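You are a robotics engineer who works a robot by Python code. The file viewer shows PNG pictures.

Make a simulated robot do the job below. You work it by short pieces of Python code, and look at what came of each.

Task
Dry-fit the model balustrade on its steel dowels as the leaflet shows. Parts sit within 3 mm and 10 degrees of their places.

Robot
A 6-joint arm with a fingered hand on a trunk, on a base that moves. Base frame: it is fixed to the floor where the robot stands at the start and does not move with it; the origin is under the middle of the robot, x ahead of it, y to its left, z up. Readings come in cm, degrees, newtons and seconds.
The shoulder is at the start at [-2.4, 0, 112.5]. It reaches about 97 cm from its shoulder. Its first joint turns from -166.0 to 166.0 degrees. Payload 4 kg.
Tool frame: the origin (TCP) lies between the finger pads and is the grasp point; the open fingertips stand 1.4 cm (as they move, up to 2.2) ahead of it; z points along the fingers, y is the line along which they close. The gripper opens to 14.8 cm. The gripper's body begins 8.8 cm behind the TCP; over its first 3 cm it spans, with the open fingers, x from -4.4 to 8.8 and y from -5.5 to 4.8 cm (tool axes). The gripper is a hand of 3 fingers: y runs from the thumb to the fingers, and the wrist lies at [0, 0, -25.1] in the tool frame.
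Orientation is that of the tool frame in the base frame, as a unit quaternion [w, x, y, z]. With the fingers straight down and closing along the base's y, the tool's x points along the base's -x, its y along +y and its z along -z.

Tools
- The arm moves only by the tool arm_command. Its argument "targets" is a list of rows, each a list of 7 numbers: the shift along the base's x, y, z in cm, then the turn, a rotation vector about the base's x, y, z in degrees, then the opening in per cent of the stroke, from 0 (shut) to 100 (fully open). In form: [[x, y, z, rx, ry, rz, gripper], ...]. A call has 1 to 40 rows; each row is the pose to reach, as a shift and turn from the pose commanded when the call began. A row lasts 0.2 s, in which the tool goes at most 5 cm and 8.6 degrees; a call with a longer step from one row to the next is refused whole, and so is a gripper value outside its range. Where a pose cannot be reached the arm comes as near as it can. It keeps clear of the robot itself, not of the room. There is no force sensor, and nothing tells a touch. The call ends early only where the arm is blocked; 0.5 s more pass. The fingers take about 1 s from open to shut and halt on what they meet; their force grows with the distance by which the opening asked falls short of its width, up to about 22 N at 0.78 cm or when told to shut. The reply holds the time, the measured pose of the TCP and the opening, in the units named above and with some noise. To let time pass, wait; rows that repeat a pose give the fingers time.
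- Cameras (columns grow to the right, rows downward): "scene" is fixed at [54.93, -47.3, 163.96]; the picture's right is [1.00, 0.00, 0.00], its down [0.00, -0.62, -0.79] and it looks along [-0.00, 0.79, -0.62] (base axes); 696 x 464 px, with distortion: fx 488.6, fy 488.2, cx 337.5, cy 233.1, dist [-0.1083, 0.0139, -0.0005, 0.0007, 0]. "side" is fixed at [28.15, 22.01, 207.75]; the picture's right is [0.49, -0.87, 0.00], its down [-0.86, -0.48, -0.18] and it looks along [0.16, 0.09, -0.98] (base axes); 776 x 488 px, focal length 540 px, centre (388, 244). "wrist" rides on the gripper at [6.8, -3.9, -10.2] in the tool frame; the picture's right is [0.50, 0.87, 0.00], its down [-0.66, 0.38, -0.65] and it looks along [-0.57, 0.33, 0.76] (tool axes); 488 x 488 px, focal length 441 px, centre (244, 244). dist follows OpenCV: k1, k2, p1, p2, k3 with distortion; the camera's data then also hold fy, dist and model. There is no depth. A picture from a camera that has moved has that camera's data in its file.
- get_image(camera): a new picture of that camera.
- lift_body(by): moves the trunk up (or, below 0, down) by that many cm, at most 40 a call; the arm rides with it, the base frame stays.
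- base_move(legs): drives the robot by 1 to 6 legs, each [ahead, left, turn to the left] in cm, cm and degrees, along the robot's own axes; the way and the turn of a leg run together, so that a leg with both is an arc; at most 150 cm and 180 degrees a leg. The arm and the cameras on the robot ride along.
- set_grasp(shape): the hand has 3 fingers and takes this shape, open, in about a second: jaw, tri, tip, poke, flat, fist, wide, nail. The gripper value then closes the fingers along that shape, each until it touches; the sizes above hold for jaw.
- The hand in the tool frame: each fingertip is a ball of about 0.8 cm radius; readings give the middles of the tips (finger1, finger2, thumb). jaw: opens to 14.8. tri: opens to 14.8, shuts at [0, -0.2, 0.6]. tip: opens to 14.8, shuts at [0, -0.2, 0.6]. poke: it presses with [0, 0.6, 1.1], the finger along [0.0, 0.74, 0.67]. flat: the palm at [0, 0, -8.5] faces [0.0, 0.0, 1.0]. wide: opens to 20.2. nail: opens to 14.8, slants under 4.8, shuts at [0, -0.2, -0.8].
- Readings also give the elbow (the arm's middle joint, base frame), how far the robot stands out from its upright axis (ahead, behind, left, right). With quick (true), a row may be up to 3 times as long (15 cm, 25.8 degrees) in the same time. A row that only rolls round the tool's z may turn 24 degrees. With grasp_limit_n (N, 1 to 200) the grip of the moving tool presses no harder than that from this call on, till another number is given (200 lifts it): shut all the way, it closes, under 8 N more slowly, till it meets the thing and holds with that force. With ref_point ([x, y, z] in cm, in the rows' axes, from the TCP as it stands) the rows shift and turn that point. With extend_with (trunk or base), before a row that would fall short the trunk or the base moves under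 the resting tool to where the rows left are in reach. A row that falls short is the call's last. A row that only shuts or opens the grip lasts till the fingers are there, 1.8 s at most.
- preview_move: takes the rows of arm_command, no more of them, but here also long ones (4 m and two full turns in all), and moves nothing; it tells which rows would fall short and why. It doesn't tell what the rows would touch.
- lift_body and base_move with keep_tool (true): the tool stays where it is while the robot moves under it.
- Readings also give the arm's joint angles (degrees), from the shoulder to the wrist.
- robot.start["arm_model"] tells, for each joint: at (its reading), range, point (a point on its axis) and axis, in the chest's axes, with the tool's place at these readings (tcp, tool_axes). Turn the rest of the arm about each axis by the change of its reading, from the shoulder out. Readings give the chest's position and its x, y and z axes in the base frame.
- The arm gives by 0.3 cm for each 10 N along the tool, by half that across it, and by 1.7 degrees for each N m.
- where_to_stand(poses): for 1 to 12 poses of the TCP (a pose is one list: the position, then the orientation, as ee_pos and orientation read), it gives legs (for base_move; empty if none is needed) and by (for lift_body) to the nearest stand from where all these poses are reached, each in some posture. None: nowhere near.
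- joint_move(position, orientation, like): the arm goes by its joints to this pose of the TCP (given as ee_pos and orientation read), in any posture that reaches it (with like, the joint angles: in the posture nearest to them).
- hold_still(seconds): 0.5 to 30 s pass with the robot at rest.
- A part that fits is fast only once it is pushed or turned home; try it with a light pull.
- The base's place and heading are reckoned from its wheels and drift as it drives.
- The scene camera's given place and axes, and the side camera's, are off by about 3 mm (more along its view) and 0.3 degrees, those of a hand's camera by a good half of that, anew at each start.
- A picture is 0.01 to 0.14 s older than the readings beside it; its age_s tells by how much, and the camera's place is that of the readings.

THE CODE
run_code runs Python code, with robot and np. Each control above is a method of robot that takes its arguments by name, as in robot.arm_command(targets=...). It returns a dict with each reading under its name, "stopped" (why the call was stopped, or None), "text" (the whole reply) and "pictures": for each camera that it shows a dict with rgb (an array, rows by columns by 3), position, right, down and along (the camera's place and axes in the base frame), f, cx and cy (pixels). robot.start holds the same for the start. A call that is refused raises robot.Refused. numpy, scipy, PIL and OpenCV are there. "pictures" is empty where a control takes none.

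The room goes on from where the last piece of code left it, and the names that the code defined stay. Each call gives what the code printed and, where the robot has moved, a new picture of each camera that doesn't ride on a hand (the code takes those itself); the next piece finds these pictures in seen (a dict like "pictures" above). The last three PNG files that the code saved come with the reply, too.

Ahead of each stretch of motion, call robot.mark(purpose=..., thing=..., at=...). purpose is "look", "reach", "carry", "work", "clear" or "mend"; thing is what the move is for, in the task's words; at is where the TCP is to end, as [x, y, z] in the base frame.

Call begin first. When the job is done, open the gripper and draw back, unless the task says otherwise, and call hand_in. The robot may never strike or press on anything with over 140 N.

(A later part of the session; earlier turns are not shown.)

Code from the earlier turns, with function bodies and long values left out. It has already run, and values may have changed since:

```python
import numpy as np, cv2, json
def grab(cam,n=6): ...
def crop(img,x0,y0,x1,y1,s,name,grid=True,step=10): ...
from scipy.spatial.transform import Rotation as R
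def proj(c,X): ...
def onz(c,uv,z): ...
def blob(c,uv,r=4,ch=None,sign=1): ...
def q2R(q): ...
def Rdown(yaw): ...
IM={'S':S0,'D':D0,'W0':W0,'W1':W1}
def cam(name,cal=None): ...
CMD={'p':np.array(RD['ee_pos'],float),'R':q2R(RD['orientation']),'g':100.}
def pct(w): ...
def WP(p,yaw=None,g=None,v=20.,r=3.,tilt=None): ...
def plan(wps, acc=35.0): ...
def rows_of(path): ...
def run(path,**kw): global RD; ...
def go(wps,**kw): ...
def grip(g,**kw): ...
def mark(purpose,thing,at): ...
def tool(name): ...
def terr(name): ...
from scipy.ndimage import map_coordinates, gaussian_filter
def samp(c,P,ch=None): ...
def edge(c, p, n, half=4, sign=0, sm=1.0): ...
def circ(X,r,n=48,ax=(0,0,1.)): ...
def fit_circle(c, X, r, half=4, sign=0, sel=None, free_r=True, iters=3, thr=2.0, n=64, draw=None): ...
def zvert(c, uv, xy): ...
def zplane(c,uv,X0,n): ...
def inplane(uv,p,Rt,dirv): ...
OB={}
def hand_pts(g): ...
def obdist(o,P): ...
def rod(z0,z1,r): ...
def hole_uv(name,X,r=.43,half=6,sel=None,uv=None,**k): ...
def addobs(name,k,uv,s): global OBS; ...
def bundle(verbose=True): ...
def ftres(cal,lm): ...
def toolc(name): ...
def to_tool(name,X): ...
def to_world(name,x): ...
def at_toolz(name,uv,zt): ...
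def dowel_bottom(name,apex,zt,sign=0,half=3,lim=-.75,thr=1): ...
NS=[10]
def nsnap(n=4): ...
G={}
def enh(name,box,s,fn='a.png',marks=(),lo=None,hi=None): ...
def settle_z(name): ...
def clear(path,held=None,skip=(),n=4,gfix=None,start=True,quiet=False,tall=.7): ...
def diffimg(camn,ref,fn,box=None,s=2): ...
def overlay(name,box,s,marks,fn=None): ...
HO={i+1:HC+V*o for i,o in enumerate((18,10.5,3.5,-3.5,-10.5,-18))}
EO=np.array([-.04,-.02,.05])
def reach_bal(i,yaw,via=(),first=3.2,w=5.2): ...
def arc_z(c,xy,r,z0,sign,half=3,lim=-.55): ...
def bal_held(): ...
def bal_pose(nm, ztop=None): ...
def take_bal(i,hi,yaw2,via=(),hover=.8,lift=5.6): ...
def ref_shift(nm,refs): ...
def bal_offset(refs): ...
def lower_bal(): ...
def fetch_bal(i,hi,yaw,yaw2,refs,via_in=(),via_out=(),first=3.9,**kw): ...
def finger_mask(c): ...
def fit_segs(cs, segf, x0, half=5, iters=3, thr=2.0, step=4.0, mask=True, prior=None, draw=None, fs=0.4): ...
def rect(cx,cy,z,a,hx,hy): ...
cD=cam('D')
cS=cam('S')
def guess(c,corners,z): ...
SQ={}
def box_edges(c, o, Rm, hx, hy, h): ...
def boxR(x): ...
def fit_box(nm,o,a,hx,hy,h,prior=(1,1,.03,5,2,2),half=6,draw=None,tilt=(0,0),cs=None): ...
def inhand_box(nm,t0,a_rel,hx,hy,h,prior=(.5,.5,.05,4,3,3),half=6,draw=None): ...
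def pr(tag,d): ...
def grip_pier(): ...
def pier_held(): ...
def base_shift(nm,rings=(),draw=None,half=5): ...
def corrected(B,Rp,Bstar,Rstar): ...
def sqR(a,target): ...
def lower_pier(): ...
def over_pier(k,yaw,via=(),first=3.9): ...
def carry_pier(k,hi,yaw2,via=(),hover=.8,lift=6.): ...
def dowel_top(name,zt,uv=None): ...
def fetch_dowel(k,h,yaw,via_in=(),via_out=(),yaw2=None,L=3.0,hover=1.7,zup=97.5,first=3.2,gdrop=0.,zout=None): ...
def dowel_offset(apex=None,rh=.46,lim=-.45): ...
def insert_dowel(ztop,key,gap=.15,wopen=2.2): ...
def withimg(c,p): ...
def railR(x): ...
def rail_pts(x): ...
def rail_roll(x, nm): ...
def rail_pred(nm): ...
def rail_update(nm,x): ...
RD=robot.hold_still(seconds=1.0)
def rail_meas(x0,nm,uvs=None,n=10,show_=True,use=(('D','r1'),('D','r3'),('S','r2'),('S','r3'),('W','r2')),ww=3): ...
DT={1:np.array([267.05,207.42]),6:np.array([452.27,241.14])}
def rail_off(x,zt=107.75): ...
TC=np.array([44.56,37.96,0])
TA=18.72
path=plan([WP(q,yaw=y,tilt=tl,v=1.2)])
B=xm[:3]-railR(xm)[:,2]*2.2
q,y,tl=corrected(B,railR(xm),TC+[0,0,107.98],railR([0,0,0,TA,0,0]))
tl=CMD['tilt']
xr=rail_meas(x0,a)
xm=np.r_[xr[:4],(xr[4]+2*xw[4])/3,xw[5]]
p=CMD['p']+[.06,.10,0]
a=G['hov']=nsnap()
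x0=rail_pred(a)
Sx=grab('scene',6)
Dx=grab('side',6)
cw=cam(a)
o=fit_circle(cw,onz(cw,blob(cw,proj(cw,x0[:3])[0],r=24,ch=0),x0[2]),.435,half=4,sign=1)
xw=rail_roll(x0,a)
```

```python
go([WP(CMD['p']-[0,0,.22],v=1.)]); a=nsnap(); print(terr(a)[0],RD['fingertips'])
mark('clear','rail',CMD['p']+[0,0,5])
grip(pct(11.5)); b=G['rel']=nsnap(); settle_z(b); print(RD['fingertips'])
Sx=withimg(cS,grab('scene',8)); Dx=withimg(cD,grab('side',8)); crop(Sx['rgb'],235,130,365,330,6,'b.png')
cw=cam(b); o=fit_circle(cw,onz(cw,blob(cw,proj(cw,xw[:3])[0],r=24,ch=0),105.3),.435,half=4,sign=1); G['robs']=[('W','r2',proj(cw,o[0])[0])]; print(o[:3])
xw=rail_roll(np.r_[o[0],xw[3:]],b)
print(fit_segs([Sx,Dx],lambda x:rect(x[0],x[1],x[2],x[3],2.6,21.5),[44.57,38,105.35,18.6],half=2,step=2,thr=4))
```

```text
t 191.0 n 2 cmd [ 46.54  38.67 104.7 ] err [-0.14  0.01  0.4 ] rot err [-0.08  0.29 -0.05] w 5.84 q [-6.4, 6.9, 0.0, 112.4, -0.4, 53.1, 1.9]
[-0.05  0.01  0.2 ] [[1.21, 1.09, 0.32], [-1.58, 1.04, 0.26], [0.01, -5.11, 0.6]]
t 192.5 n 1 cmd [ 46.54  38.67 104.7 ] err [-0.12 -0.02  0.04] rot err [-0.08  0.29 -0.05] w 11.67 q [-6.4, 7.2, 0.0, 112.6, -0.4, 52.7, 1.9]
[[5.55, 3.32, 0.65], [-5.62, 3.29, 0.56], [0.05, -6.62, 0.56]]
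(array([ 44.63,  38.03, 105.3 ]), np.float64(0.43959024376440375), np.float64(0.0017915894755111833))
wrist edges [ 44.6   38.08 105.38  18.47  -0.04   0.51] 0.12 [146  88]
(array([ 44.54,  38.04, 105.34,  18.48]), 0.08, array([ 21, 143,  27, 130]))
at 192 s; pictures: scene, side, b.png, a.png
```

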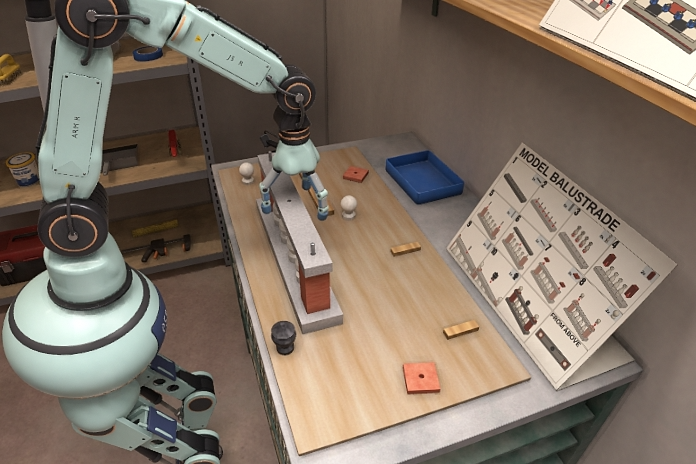

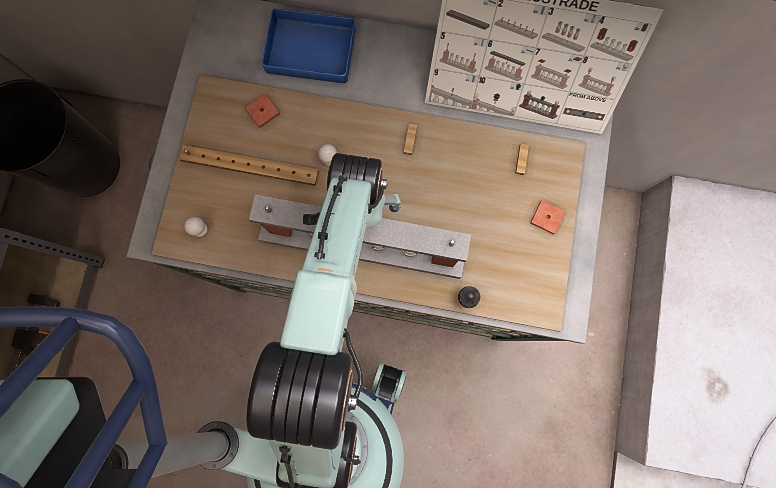

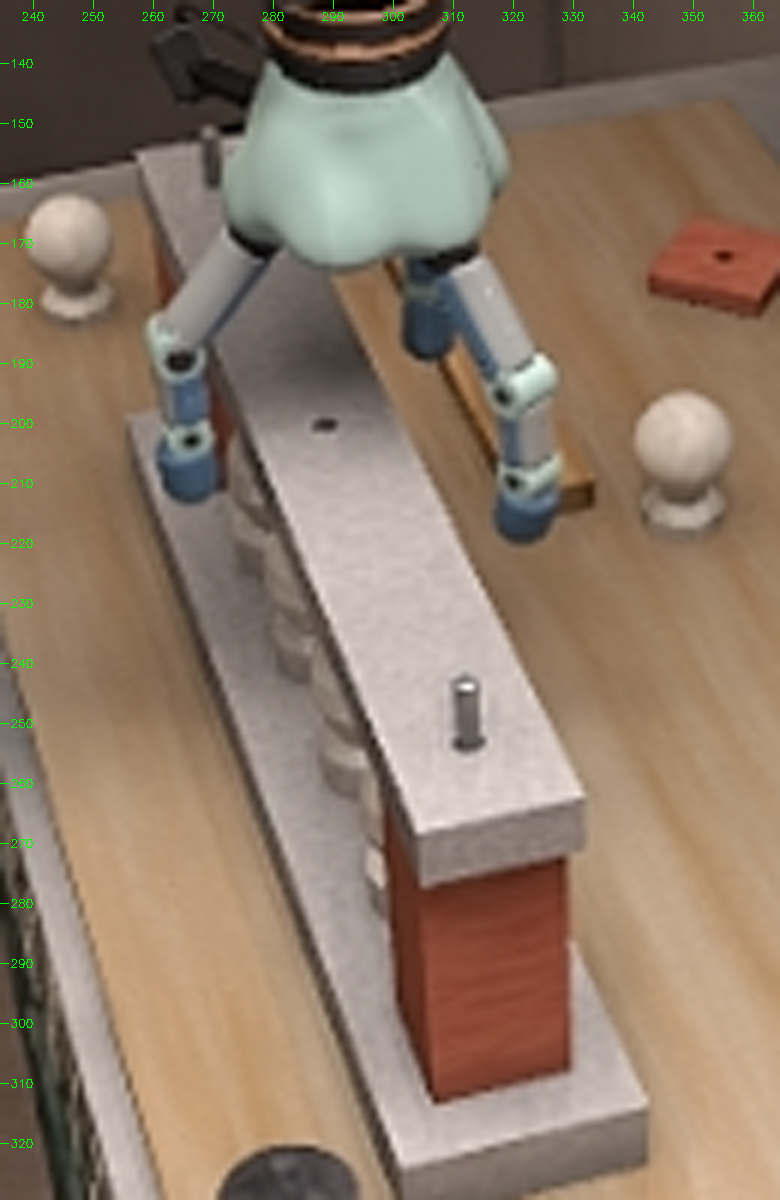

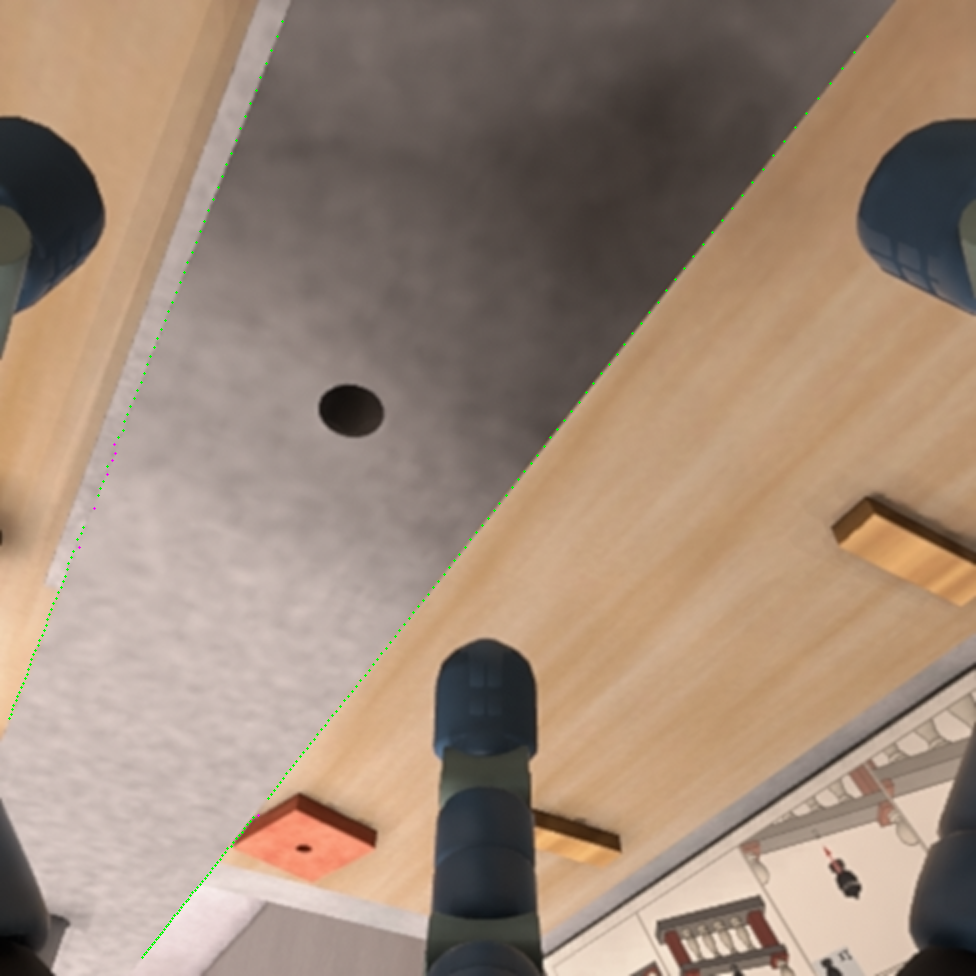

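```python
ZB=89.2; ZR=105.34; RC=np.array([44.55,38.04,ZR]); RA=18.5; ZC=90.35
OB['board']=OB['board'][:-1]+(ZB,); OB['balRail']=('box',RC[:2].copy(),RA,2.6,21.5,ZR)
for k in('cA','cB'): OB[k]=('box',SQ[k][:2].copy(),SQ[k][2],2.9,2.9,ZC)
for k in('L1','L6'): OB[k]=OB[k][:-1]+(107.75,)
pv=robot.preview_move(targets=rows_of(np.array([[59.92,73.86,94,-23.5,0,0,60],[59.92,73.86,90.6,-23.5,0,0,60]]))); print(pv['text'])
def over_cap(k,yaw,via=(),first=4.5):
    g=np.array([SQ[k][0],SQ[k][1],ZB+1.4])-EO-Rdown(yaw)@[0,.1,0]
    path=plan([WP(CMD['p']+[0,0,first],v=10,r=1.5)]+list(via)+[WP(g+[0,0,6.],yaw=yaw,g=pct(8.6),r=2.,tilt=(0,0)),WP(g+[0,0,2.8],v=8)])
    if clear(path,n=5,tall=.3)<0: raise RuntimeError('path')
    pv=robot.preview_move(targets=rows_of(np.vstack([path,np.r_[g,yaw,0,0,50]])))
    if 'every row' not in pv['text']: print(pv['text']); raise RuntimeError('reach')
    mark('reach','cap',g); run(path); see_cap(k,g)
def see_cap(k,g):
    a=nsnap(); settle_z(a); G['g']=g; G['ov']=a; c=cam(a)
    x0=np.r_[SQ[k][:2],ZC,SQ[k][2],0,0]; keys,_=box_edges(c,x0[:3],boxR(x0),2.9,2.9,1.15)
    def segf(y):
        _,Vv=box_edges(c,np.r_[y[:2],ZC],boxR([0,0,0,y[2],0,0]),y[3],y[3],y[4]); return [(Vv[a_],Vv[b_]) for a_,b_ in keys]
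    y,r_,n=fit_segs(c,segf,[*SQ[k][:2],SQ[k][2],2.9,1.15],half=7,step=3,draw='a.png',thr=2.5); print('cap',y,r_,n,to_tool(a,np.r_[y[:2],ZC])); G['x']=y
    o=hole_uv(a,np.r_[y[:2],ZC],half=5); print('hole',o[1:])
over_cap('cB',2.4,via=[WP([60,24,106],yaw=-35,g=pct(9),r=8)])
```

```text
would fall short: row 1, 2 (row 1: the arm is stretched; short by 1.6 cm and 2.0 degrees; no clear posture reaches the last pose from here; it does with the base 10.0 cm ahead and 0.0 to the left; it does with the tool turned by [28.0, -12.0, 0.0] degrees about the base axes; with extend_with the robot looks for a place from which the rows are in reach)
fingertips at the last pose, as now bent (base frame): [[56.0, 79.1, 90.1], [66.3, 74.7, 90.1], [57.2, 67.8, 90.1]]
clear: hand-balRail 0.0@6, hand-L6 1.2@6, hand-cB 2.0@16, hand-balP6 2.2@7, hand-baltS5 2.3@5
Traceback (most recent call last):
  File "code80", line 21, in <module>
    over_cap('cB',2.4,via=[WP([60,24,106],yaw=-35,g=pct(9),r=8)])
    ~~~~~~~~^^^^^^^^^^^^^^^^^^^^^^^^^^^^^^^^^^^^^^^^^^^^^^^^^^^^^
  File "code80", line 10, in over_cap
    if clear(path,n=5,tall=.3)<0: raise RuntimeError('path')
                                  ^^^^^^^^^^^^^^^^^^^^^^^^^^
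RuntimeError: path
at 192 s; pictures: scene, side
```

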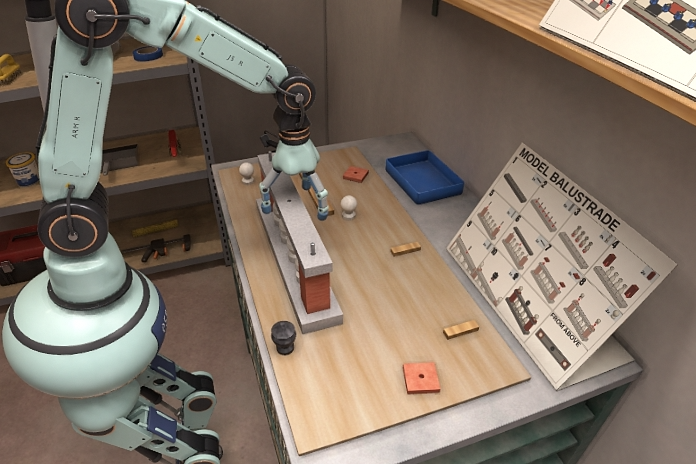

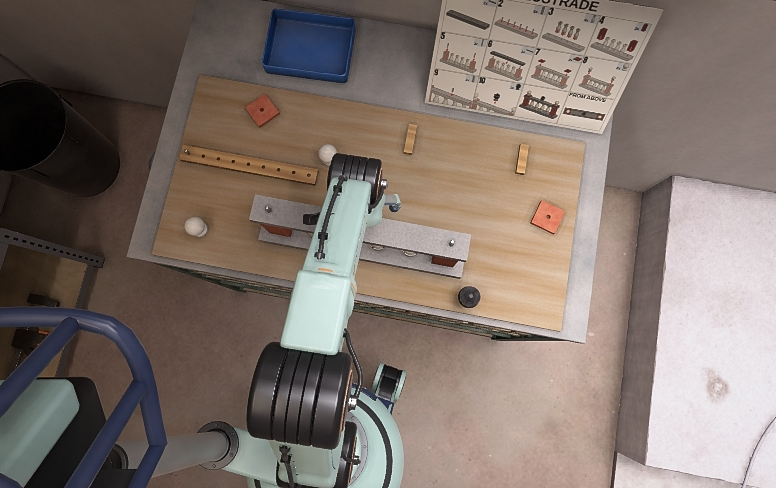

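```python
SH=np.array([6.0,23.8,112.5])
def arm_clear(p):
    W_=np.array(p)+[0,0,25.1]; d=W_-SH; D_=np.linalg.norm(d); a=(37.6**2-34.8**2+D_**2)/(2*D_); h=np.sqrt(max(37.6**2-a*a,0)); e=d/D_; up=np.array([0,0,1.])-e*e[2]; up/=np.linalg.norm(up); E=SH+a*e+h*up
    P=np.array([SH+(E-SH)*t for t in np.linspace(0,1,20)]+[E+(W_-E)*t for t in np.linspace(0,1,20)])
    return E,sorted([(round((obdist(o,P)-8).min(),1),k) for k,o in OB.items()])[:2]
print(arm_clear([69.6,4.7,90.6]))
over_cap('cB',2.4,via=[WP([61,29,108],yaw=-38,g=pct(9),r=7)],first=5.5)
```

```text
(array([ 38.6 ,  14.01, 128.48]), [(np.float64(10.6), 'L6'), (np.float64(10.8), 'balRail')])
clear: hand-balRail 1.0@0, hand-cB 2.0@17, hand-board 2.7@17, hand-balS4 3.1@0, hand-balS3 3.1@0
t 196.3 n 17 cmd [69.59  4.62 93.35] err [-0.1   0.02  0.12] rot err [-0.23 -0.12  0.01] w 8.6 q [31.5, 49.8, 0.0, 59.5, 4.2, 64.1, -111.3]
cap [69.61  4.64  2.39  2.88  1.06] 0.08 [48 47 59 52 56 12] [-0.12  0.1   3.06]
hole (array([69.61,  4.64, 90.35]), np.float64(0.4825664072587231), np.float64(0.00593789996117463), 64)
at 196 s; pictures: scene, side, a.png
```

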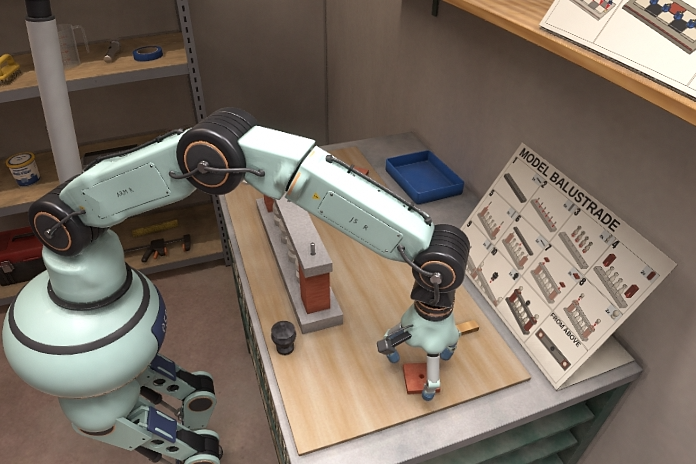

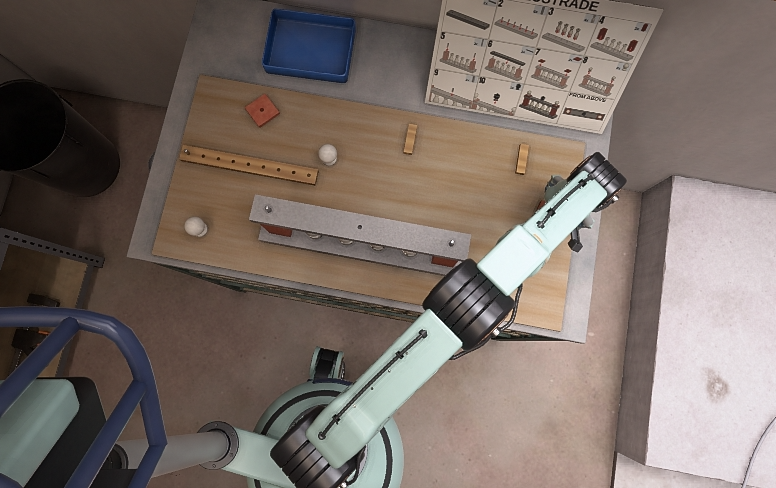

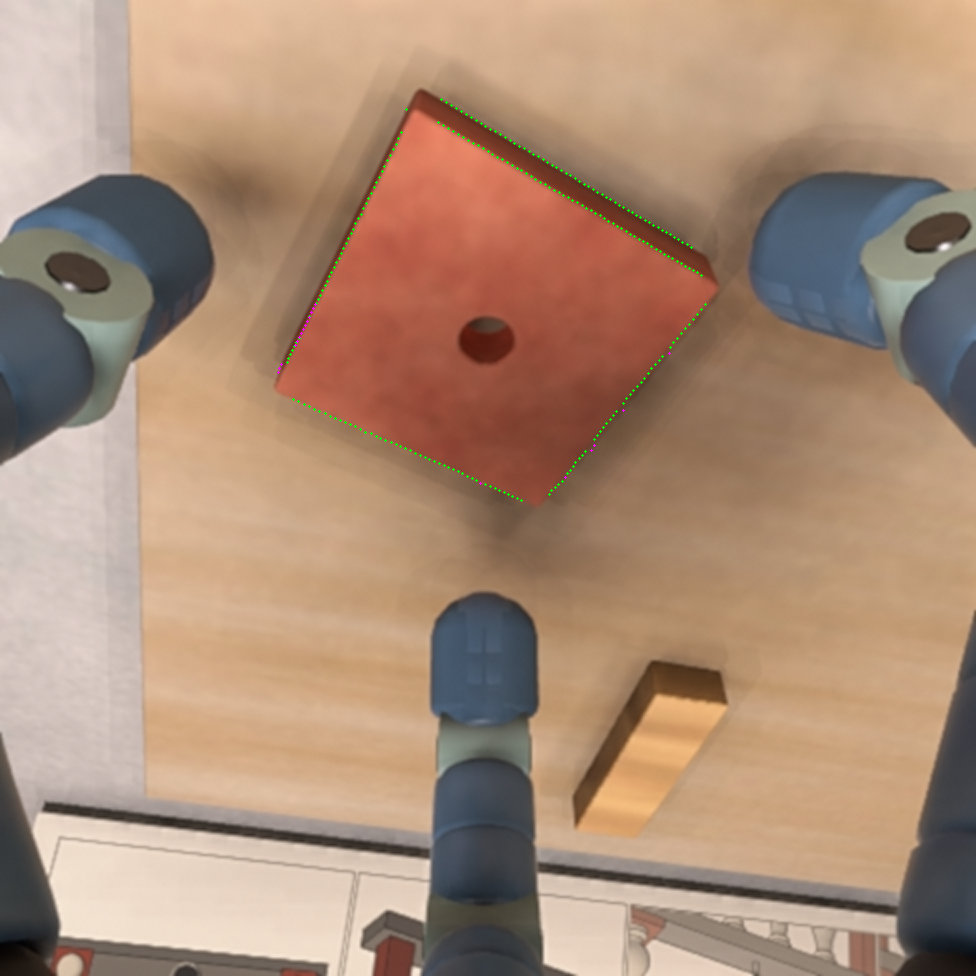

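```python
ZC=90.3; HCp=1.08
def grip_cap(zc=90.5,force=8):
    a=G['ov']; dxy=(np.r_[G['x'][:2],90.35]-to_world(a,[-.05,.1,0]))[:2]; g=G['g'].copy(); g[2]=zc
    if np.linalg.norm(dxy)>.6: raise RuntimeError('off')
    go([WP(g+np.r_[dxy,1.6],v=6,r=.3),WP(g+np.r_[dxy,.5],v=3,r=.1),WP(g+np.r_[dxy,0],v=1.5)])
    zt=CMD['p'][2]+EO[2]-ZC; a=nsnap(); print(terr(a)[0],RD['fingertips']); settle_z(a); d0=inhand_box(a,[-.05,.1,zt],0,2.89,2.89,HCp,prior=(.5,.5,.1,4,.3,.3),half=8,draw='b.png'); pr('before',d0)
    if np.linalg.norm(d0['t'][:2]-[0,.1])>.4: raise RuntimeError('off')
    grip(0,grasp_limit_n=force); a=nsnap(); settle_z(a); d1=inhand_box(a,d0['t']+[0,.12,0],d0['a'],2.89,2.89,HCp,prior=(.5,.5,.1,4,1,1),half=9,draw='a.png'); pr('gripped',d1); print(RD['fingertips']); G['ih']=d1
grip_cap()
```

```text
t 197.7 n 5 cmd [69.67  4.61 90.5 ] err [-0.1   0.01  0.09] rot err [-0.23 -0.    0.01] w 8.59 q [31.3, 51.9, 0.0, 60.1, 4.3, 61.5, -111.3]
[-0.15  0.04  0.22] [[4.45, 2.46, 0.63], [-4.4, 2.52, 0.58], [0.01, -5.04, 0.64]]
before top [-0.14  0.05  0.36] bot [-0.14  0.06  1.44] a_rel 0.09 tilt [0.12 0.05] (0.14, array([54, 52, 68, 56, 64, 41]))
t 200.2 n 1 cmd [69.67  4.61 90.5 ] err [ 0.04 -0.01  0.13] rot err [-0.23 -0.12 -0.11] w 5.64 q [31.3, 52.1, 0.0, 59.9, 4.3, 61.5, -111.2]
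gripped top [0.05 0.07 0.34] bot [0.05 0.06 1.42] a_rel 1.13 tilt [-0.52 -0.2 ] (0.1, array([34,  2, 50,  2, 50, 19]))
[[3.57, 2.04, 0.48], [-3.3, 1.92, 0.52], [0.0, -2.76, 0.51]]
at 200 s; pictures: scene, side, b.png, a.png
```

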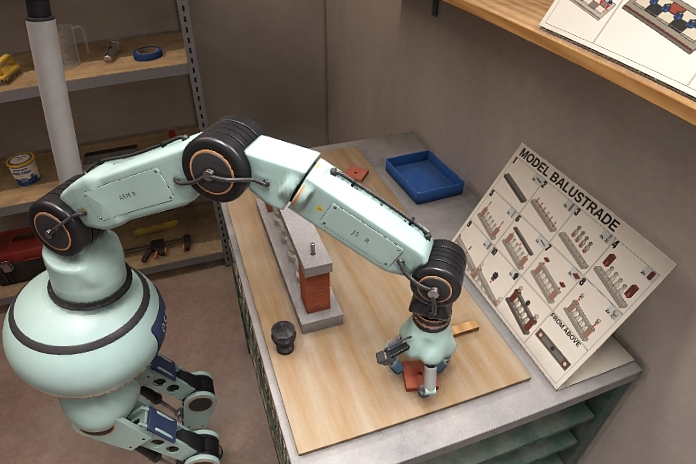

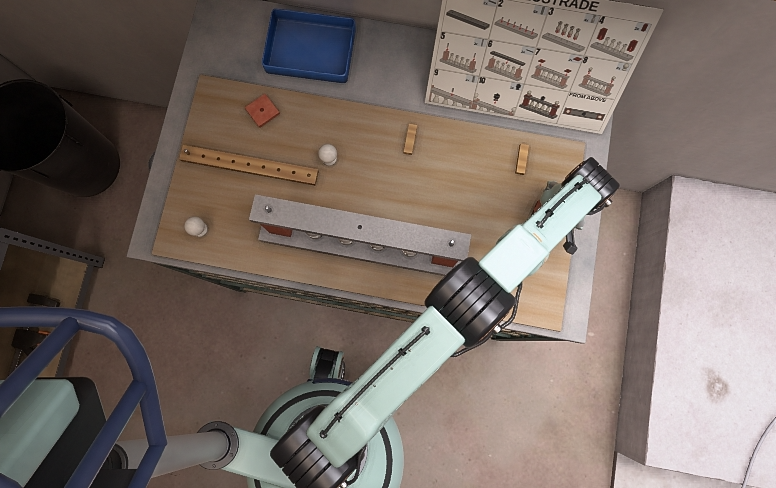

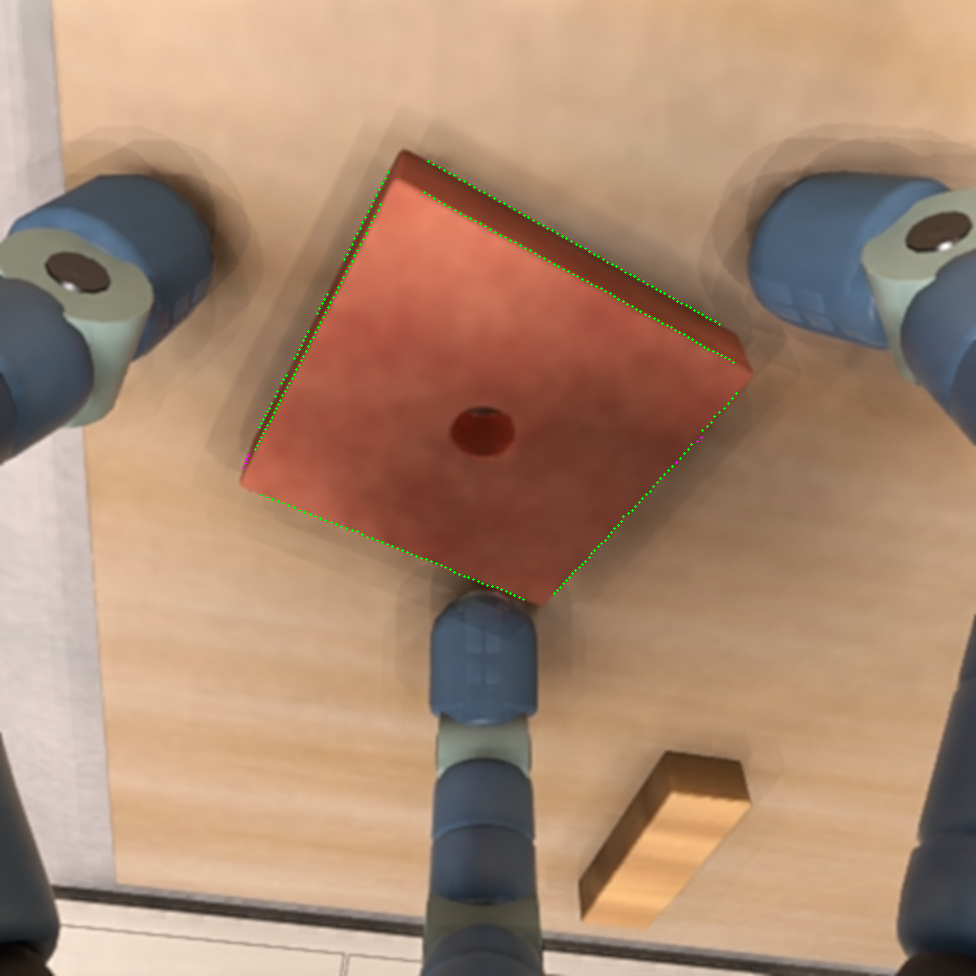

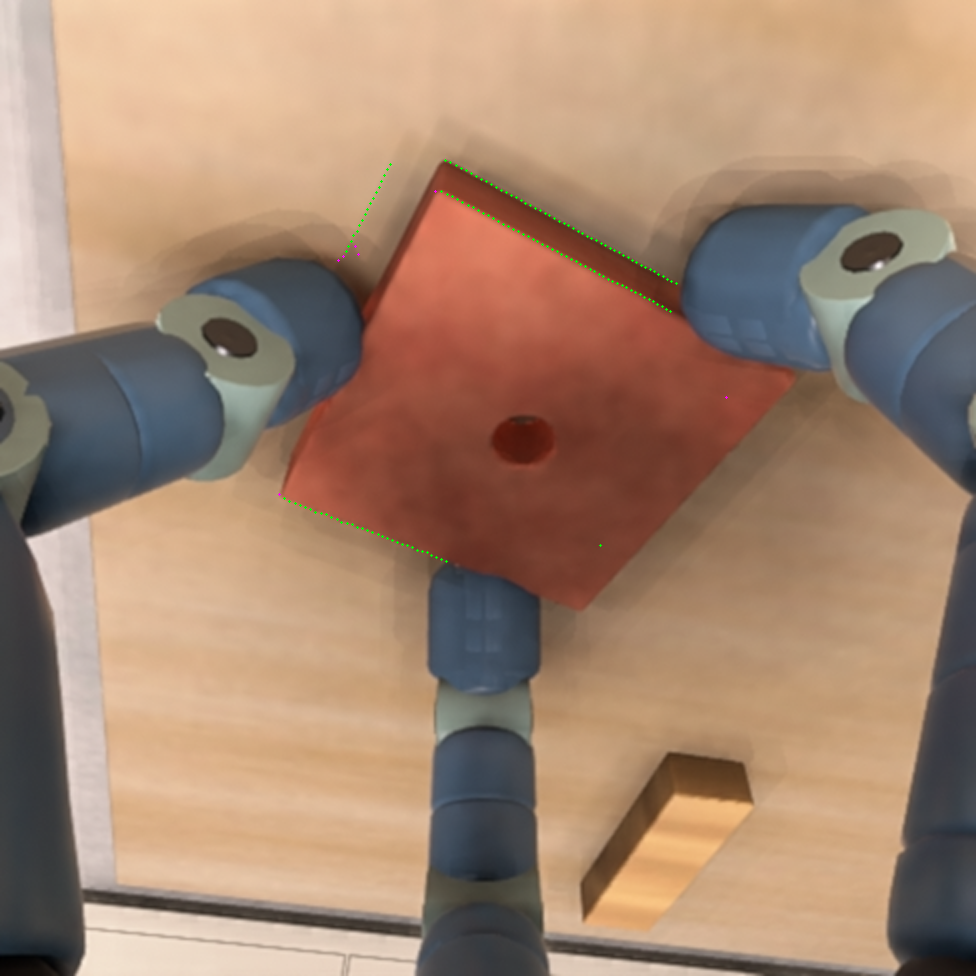

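```python
def cap_inhand(nm,t0,a0,draw='a.png',pz=.12):
    c=cam(nm); uv=proj(c,to_world(nm,t0))[0]; f=c['f32']; sub=gaussian_filter(f[...,1],5); u0,v0=uv.astype(int)
    w=sub[v0-32:v0+32,u0-32:u0+32]; j,i=np.unravel_index(w.argmin(),w.shape); uv=np.array([i+u0-32,j+v0-32.])
    o=fit_circle(c,at_toolz(nm,uv,t0[2]),.48,half=6,sign=1,sel=lambda n,p:n[1]>-.7,thr=1); t=to_tool(nm,o[0]); print('hole',t,round(o[1],3))
    d=inhand_box(nm,t,a0,2.89,2.89,HCp,prior=(.3,.3,pz,4,3,3),half=6,draw=draw); return d
a='W%d'%(NS[0]-1); d=cap_inhand(a,[0.,.6,.36],1); pr('gripped',d)
mark('carry','cap',[*HO[6][:2],ZR+1.5])
go([WP(CMD['p']+[0,0,1.],v=2.5,r=.2),WP(CMD['p']+[-.2,.1,2.6],v=5)]); a=nsnap(); settle_z(a); print(RD['fingertips'])
d=cap_inhand(a,d['t'],d['a']); pr('lifted',d); G['ih']=d
```

```text
hole [0.05 0.66 0.36] 0.476
gripped top [0.09 0.64 0.29] bot [0.09 0.65 1.37] a_rel 1.3 tilt [0.14 0.16] (0.11, array([32, 53, 43, 34, 43, 29]))
t 201.4 n 4 cmd [69.47  4.71 93.1 ] err [0.   0.09 0.15] rot err [-0.34 -0.12 -0.11] w 5.63 q [31.3, 49.7, 0.0, 60.2, 4.2, 63.5, -111.1]
[[3.57, 2.04, 0.48], [-3.44, 1.91, 0.5], [0.0, -2.76, 0.51]]
hole [0.1  0.63 0.29] 0.473
lifted top [0.08 0.65 0.31] bot [0.08 0.65 1.39] a_rel 1.41 tilt [-0.48  0.24] (0.1, array([32, 52, 43, 30, 43, 29]))
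at 201 s; pictures: scene, side, a.png
```

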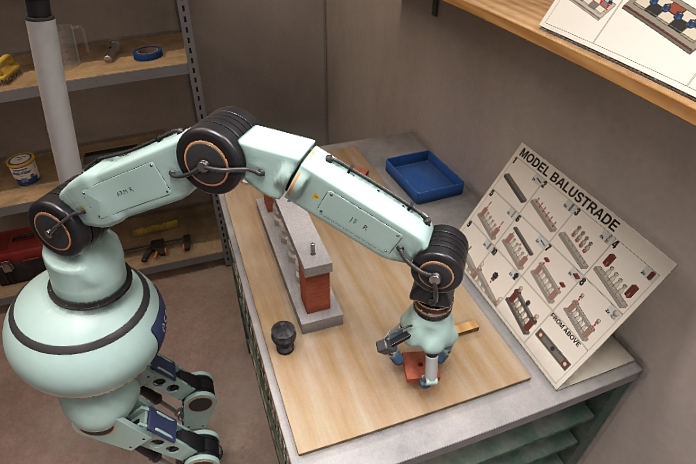

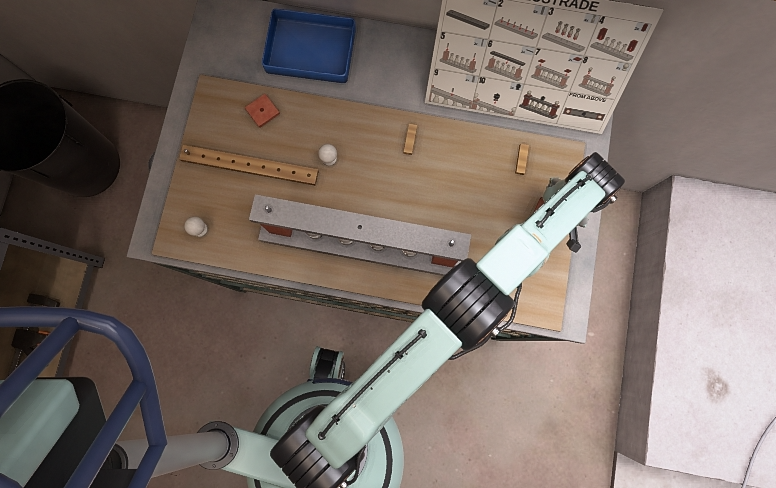

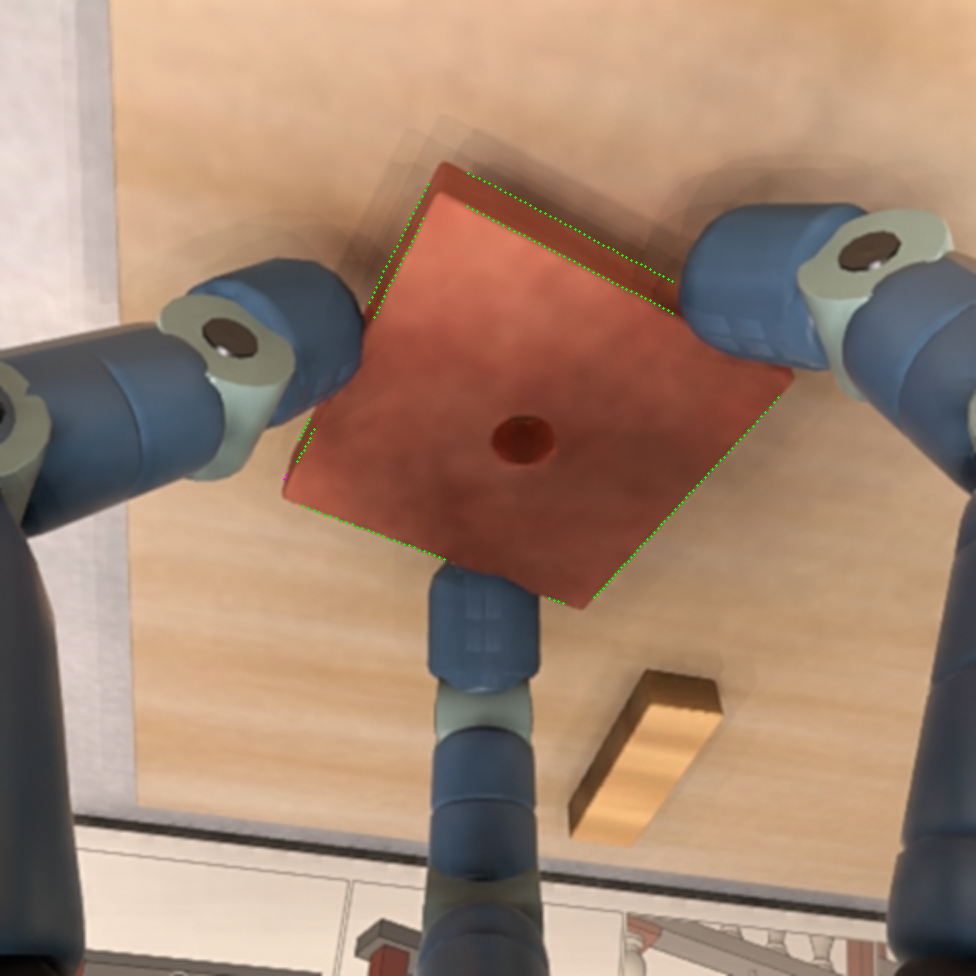

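```python
Sx=withimg(cS,grab('scene',10)); Dx=withimg(cD,grab('side',10))
xD=fit_segs([Dx],lambda x:rect(x[0],x[1],ZR,x[2],2.6,21.5),[44.55,38.04,18.5],half=2,step=2,thr=4); print(xD); xD=xD[0]
RA=xD[2]; Ur=np.array([np.cos(np.radians(RA)),np.sin(np.radians(RA)),0]); Vr=np.array([-Ur[1],Ur[0],0]); RC=np.r_[xD[:2],ZR]
DTOP={}
for i,s in((1,18),(6,-18)):
    b=blob(Dx,DT[i],r=2,ch=2,sign=-1); X=onz(Dx,b,107.75); DTOP[i]=X; print(i,b,X,'vs hole u,v',(X-RC-Vr*s)@Ur,(X-RC-Vr*s)@Vr)
print('mid hole',onz(Dx,blob(Dx,proj(Dx,RC)[0],r=4),ZR))
crop(Dx['rgb'],235,180,490,290,5,'c.png')
def rail_shift(nm,draw=None,half=6):
    c=cam(nm); x,r_,n=fit_segs(c,lambda x:rect(RC[0]+x[0],RC[1]+x[1],ZR,RA+x[2],2.6,21.5),[0,0,0],half=half,prior=[.5,.5,.02],thr=3,draw=draw,step=3); print('rail edges',x,r_,n); return x[:2]
def cap_held(d): return np.array([[d['t'][0]+x,d['t'][1]+y,.85,.55] for x in(-2.4,0,2.4) for y in(-2.4,0,2.4)])
def carry_cap(k,i,yaw2,via,hover=.8,shift=(0,0)):
    d=G['ih']; OB.pop(k,None); G['hi']=i; yaw2=yaw2-d['a']
    off=Rdown(yaw2)@np.r_[d['b'][:2],0]; tg=DTOP[i]+np.r_[shift,0]; q=np.array([tg[0]-off[0],tg[1]-off[1],107.75+hover+d['b'][2]])-EO
    path=plan(list(via)+[WP(q+[0,0,1.6],yaw=yaw2,v=14,r=1.8),WP(q,v=5)],acc=22)
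    if clear(path,cap_held(d),skip=['board'],gfix=pct(6),n=5)<0: raise RuntimeError('path')
    mark('carry','cap',[q[0],q[1],ZR+d['b'][2]]); run(path)
    nm=G['hov']=nsnap(6); settle_z(nm); d=cap_inhand(nm,d['t'],d['a']); pr('hover',d); G['ih']=d
    G['sh']=rail_shift(nm,draw='b.png')
carry_cap('cB',6,RA,via=[WP([61,11,109],yaw=12,v=16,r=6)])
```

```text
(array([44.54, 38.04, 18.48]), 0.07, array([ 13, 110,  13, 110]))
1 [266.64 207.31] [ 38.79  54.98 107.75] vs hole u,v -0.08945396741152166 -0.11450545561108441
6 [451.94 241.2 ] [ 50.27  21.03 107.75] vs hole u,v 0.04082268541152149 0.05538691261291347
mid hole [ 44.56  38.04 105.34]
clear: held-L6 0.7@15, hand-L6 2.3@12, hand-balRail 3.1@15, held-balRail 3.2@15, hand-balP6 5.5@15
t 204.8 n 15 cmd [ 50.58  20.46 109.89] err [-0.02 -0.01  0.19] rot err [0.1  0.13 0.18] w 5.44 q [19.8, 6.0, 0.0, 105.2, 3.0, 61.7, -114.2]
hole [0.07 0.68 0.31] 0.477
hover top [0.03 0.71 0.36] bot [0.05 0.7  1.44] a_rel 0.86 tilt [-0.17  0.97] (0.07, array([33, 52, 41, 37, 42, 30]))
rail edges [ 0.16  0.03 -0.21] 0.08 [ 0 17 30 50]
at 205 s; pictures: scene, side, c.png, a.png, b.png
```

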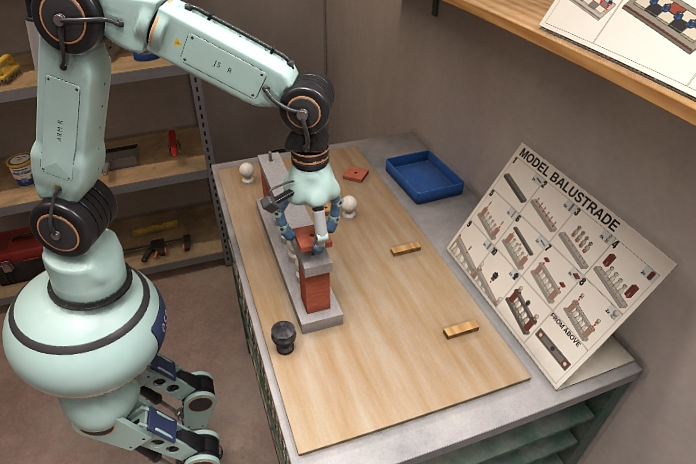

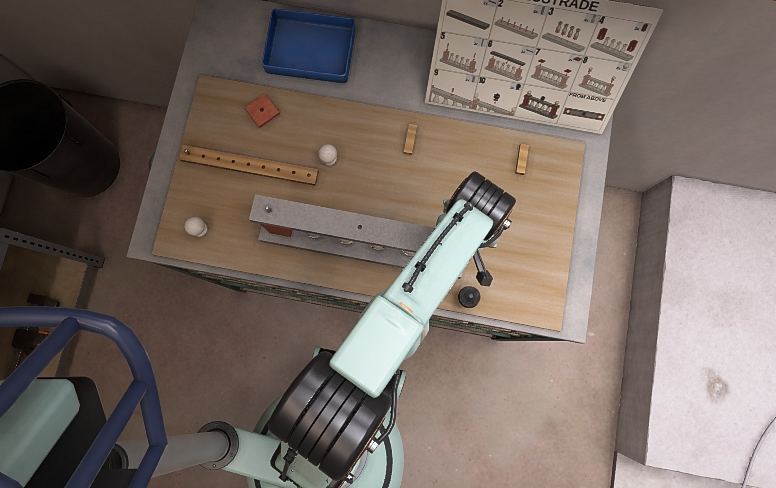

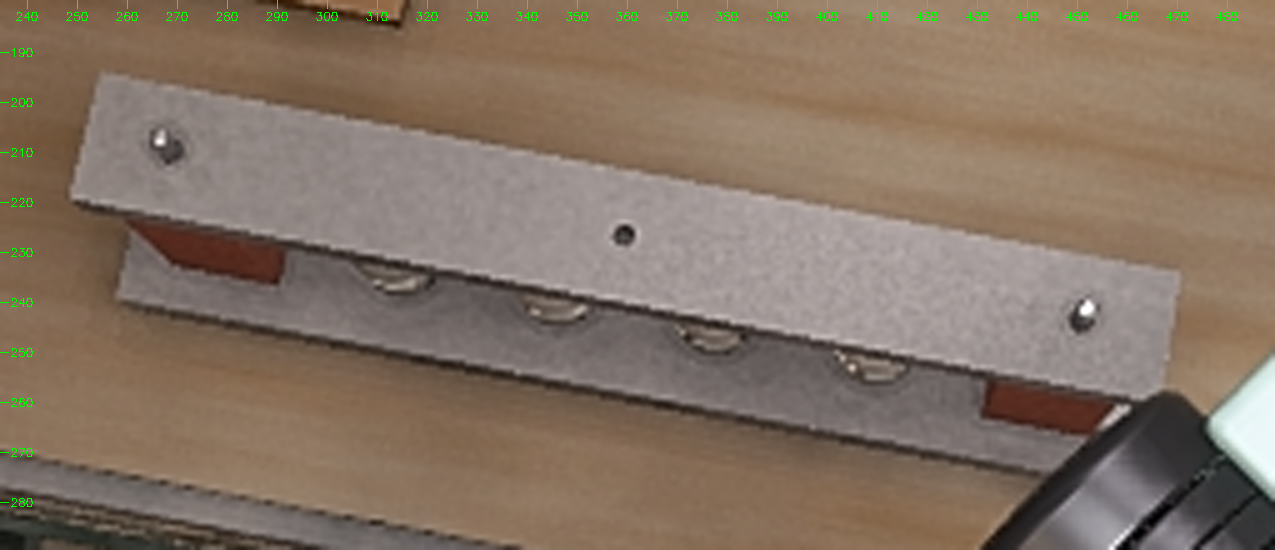

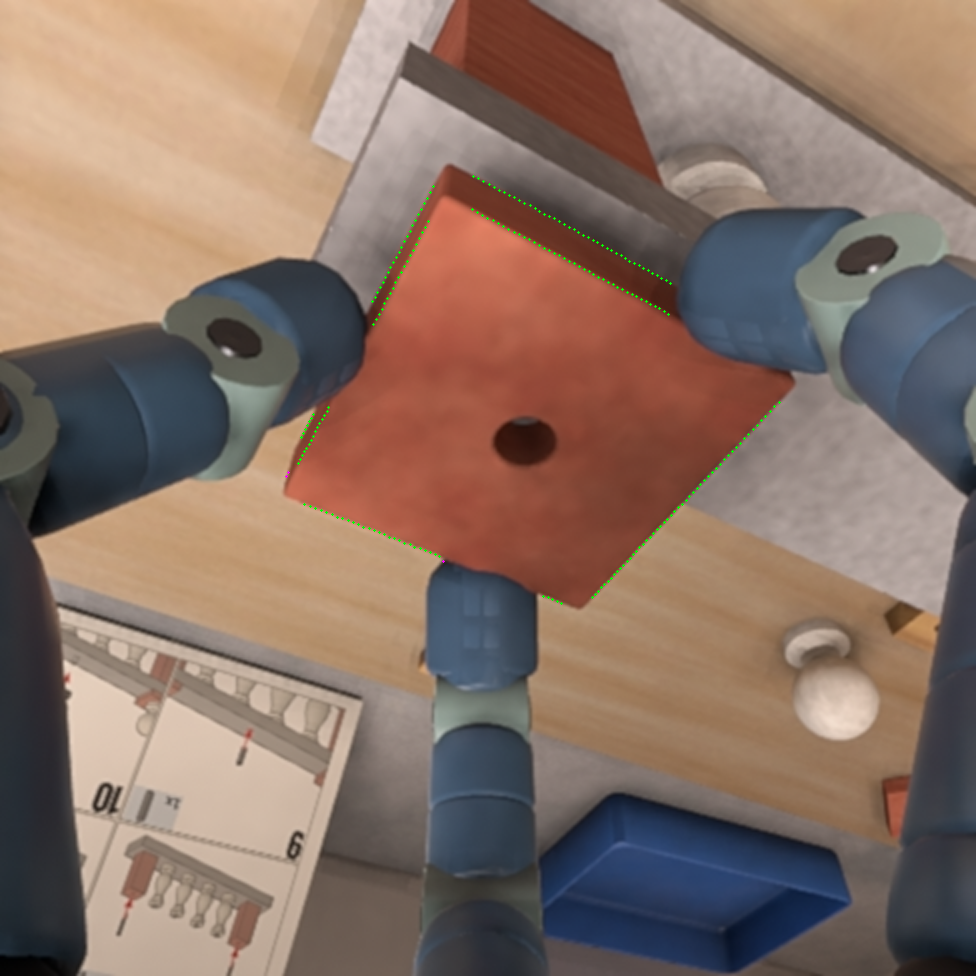

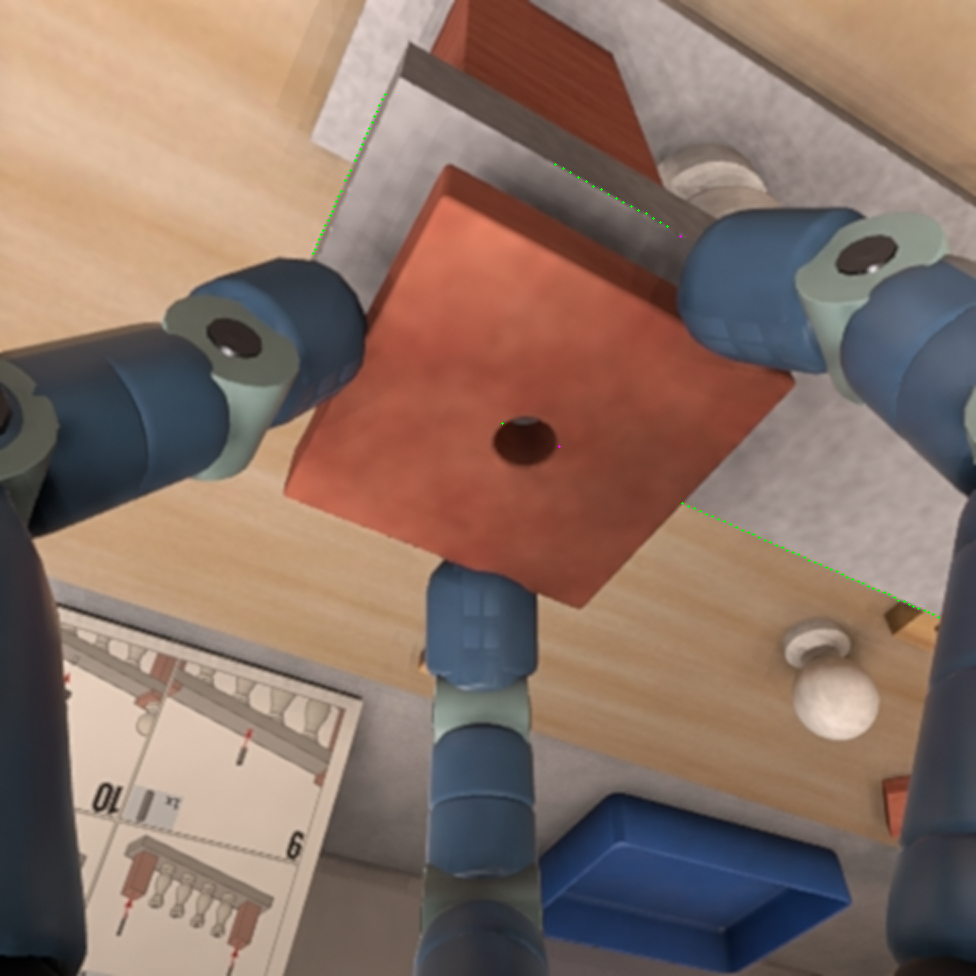

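```python
def rail_local(nm,i,x0=(0,0),draw='b.png',half=5):
    c=cam(nm); s={1:18,6:-18,0:0}[i]; E0=RC+Vr*s
    def segf(x):
        Rm=R.from_euler('z',RA+x[3],degrees=True).as_matrix(); o=E0+x[:3]; cp=Rm.T@(c['position']-o); P=lambda a,b,z:o+Rm@[a,b,z]; S_=[]
        e={1:3.5,6:-3.5,0:10}[i]; f={1:-12,6:12,0:-10}[i]
        for a in(1,-1):
            S_.append((P(a*2.6,e*1.15,0),P(a*2.6,f,0)))
            if a*G['cp'][0]>2.9: S_.append((P(a*2.6,e*1.15,-2.2),P(a*2.6,f,-2.2)))
        if i:
            S_.append((P(2.6,e,0),P(-2.6,e,0)))
            if np.sign(e)*G['cp'][1]>3.6: S_.append((P(2.6,e,-2.2),P(-2.6,e,-2.2)))
        return S_
    G['cp']=R.from_euler('z',-RA,degrees=True).as_matrix()@(c['position']-E0)
    x,r_,n=fit_segs(c,segf,[x0[0],x0[1],0,0],half=half,prior=[.5,.5,.03,.1],thr=2.5,draw=draw,step=3); print('rail local',x,r_,n); return x[:3]
nm=G['hov']; G['sh']=rail_local(nm,6,(.08,.12),half=1.6)
d=G['ih']; print('off',DTOP[6]+G['sh']-d['bot'])
crop(IM[nm]['rgb'],150,10,260,140,8,'c.png')
c=cam(nm); print(proj(c,[RC+Vr*-21.5+Ur*-2.6+G['sh']+[0,0,z] for z in(0,-2.2)]))
```

```text
rail local [ 0.05  0.1   0.05 -0.1 ] 0.1 [43 47 53 32 41]
off [ 0.04 -0.14 -0.69]
[[199.35  38.07]
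 [203.88  19.6 ]]
at 205 s; pictures: b.png, c.png
```

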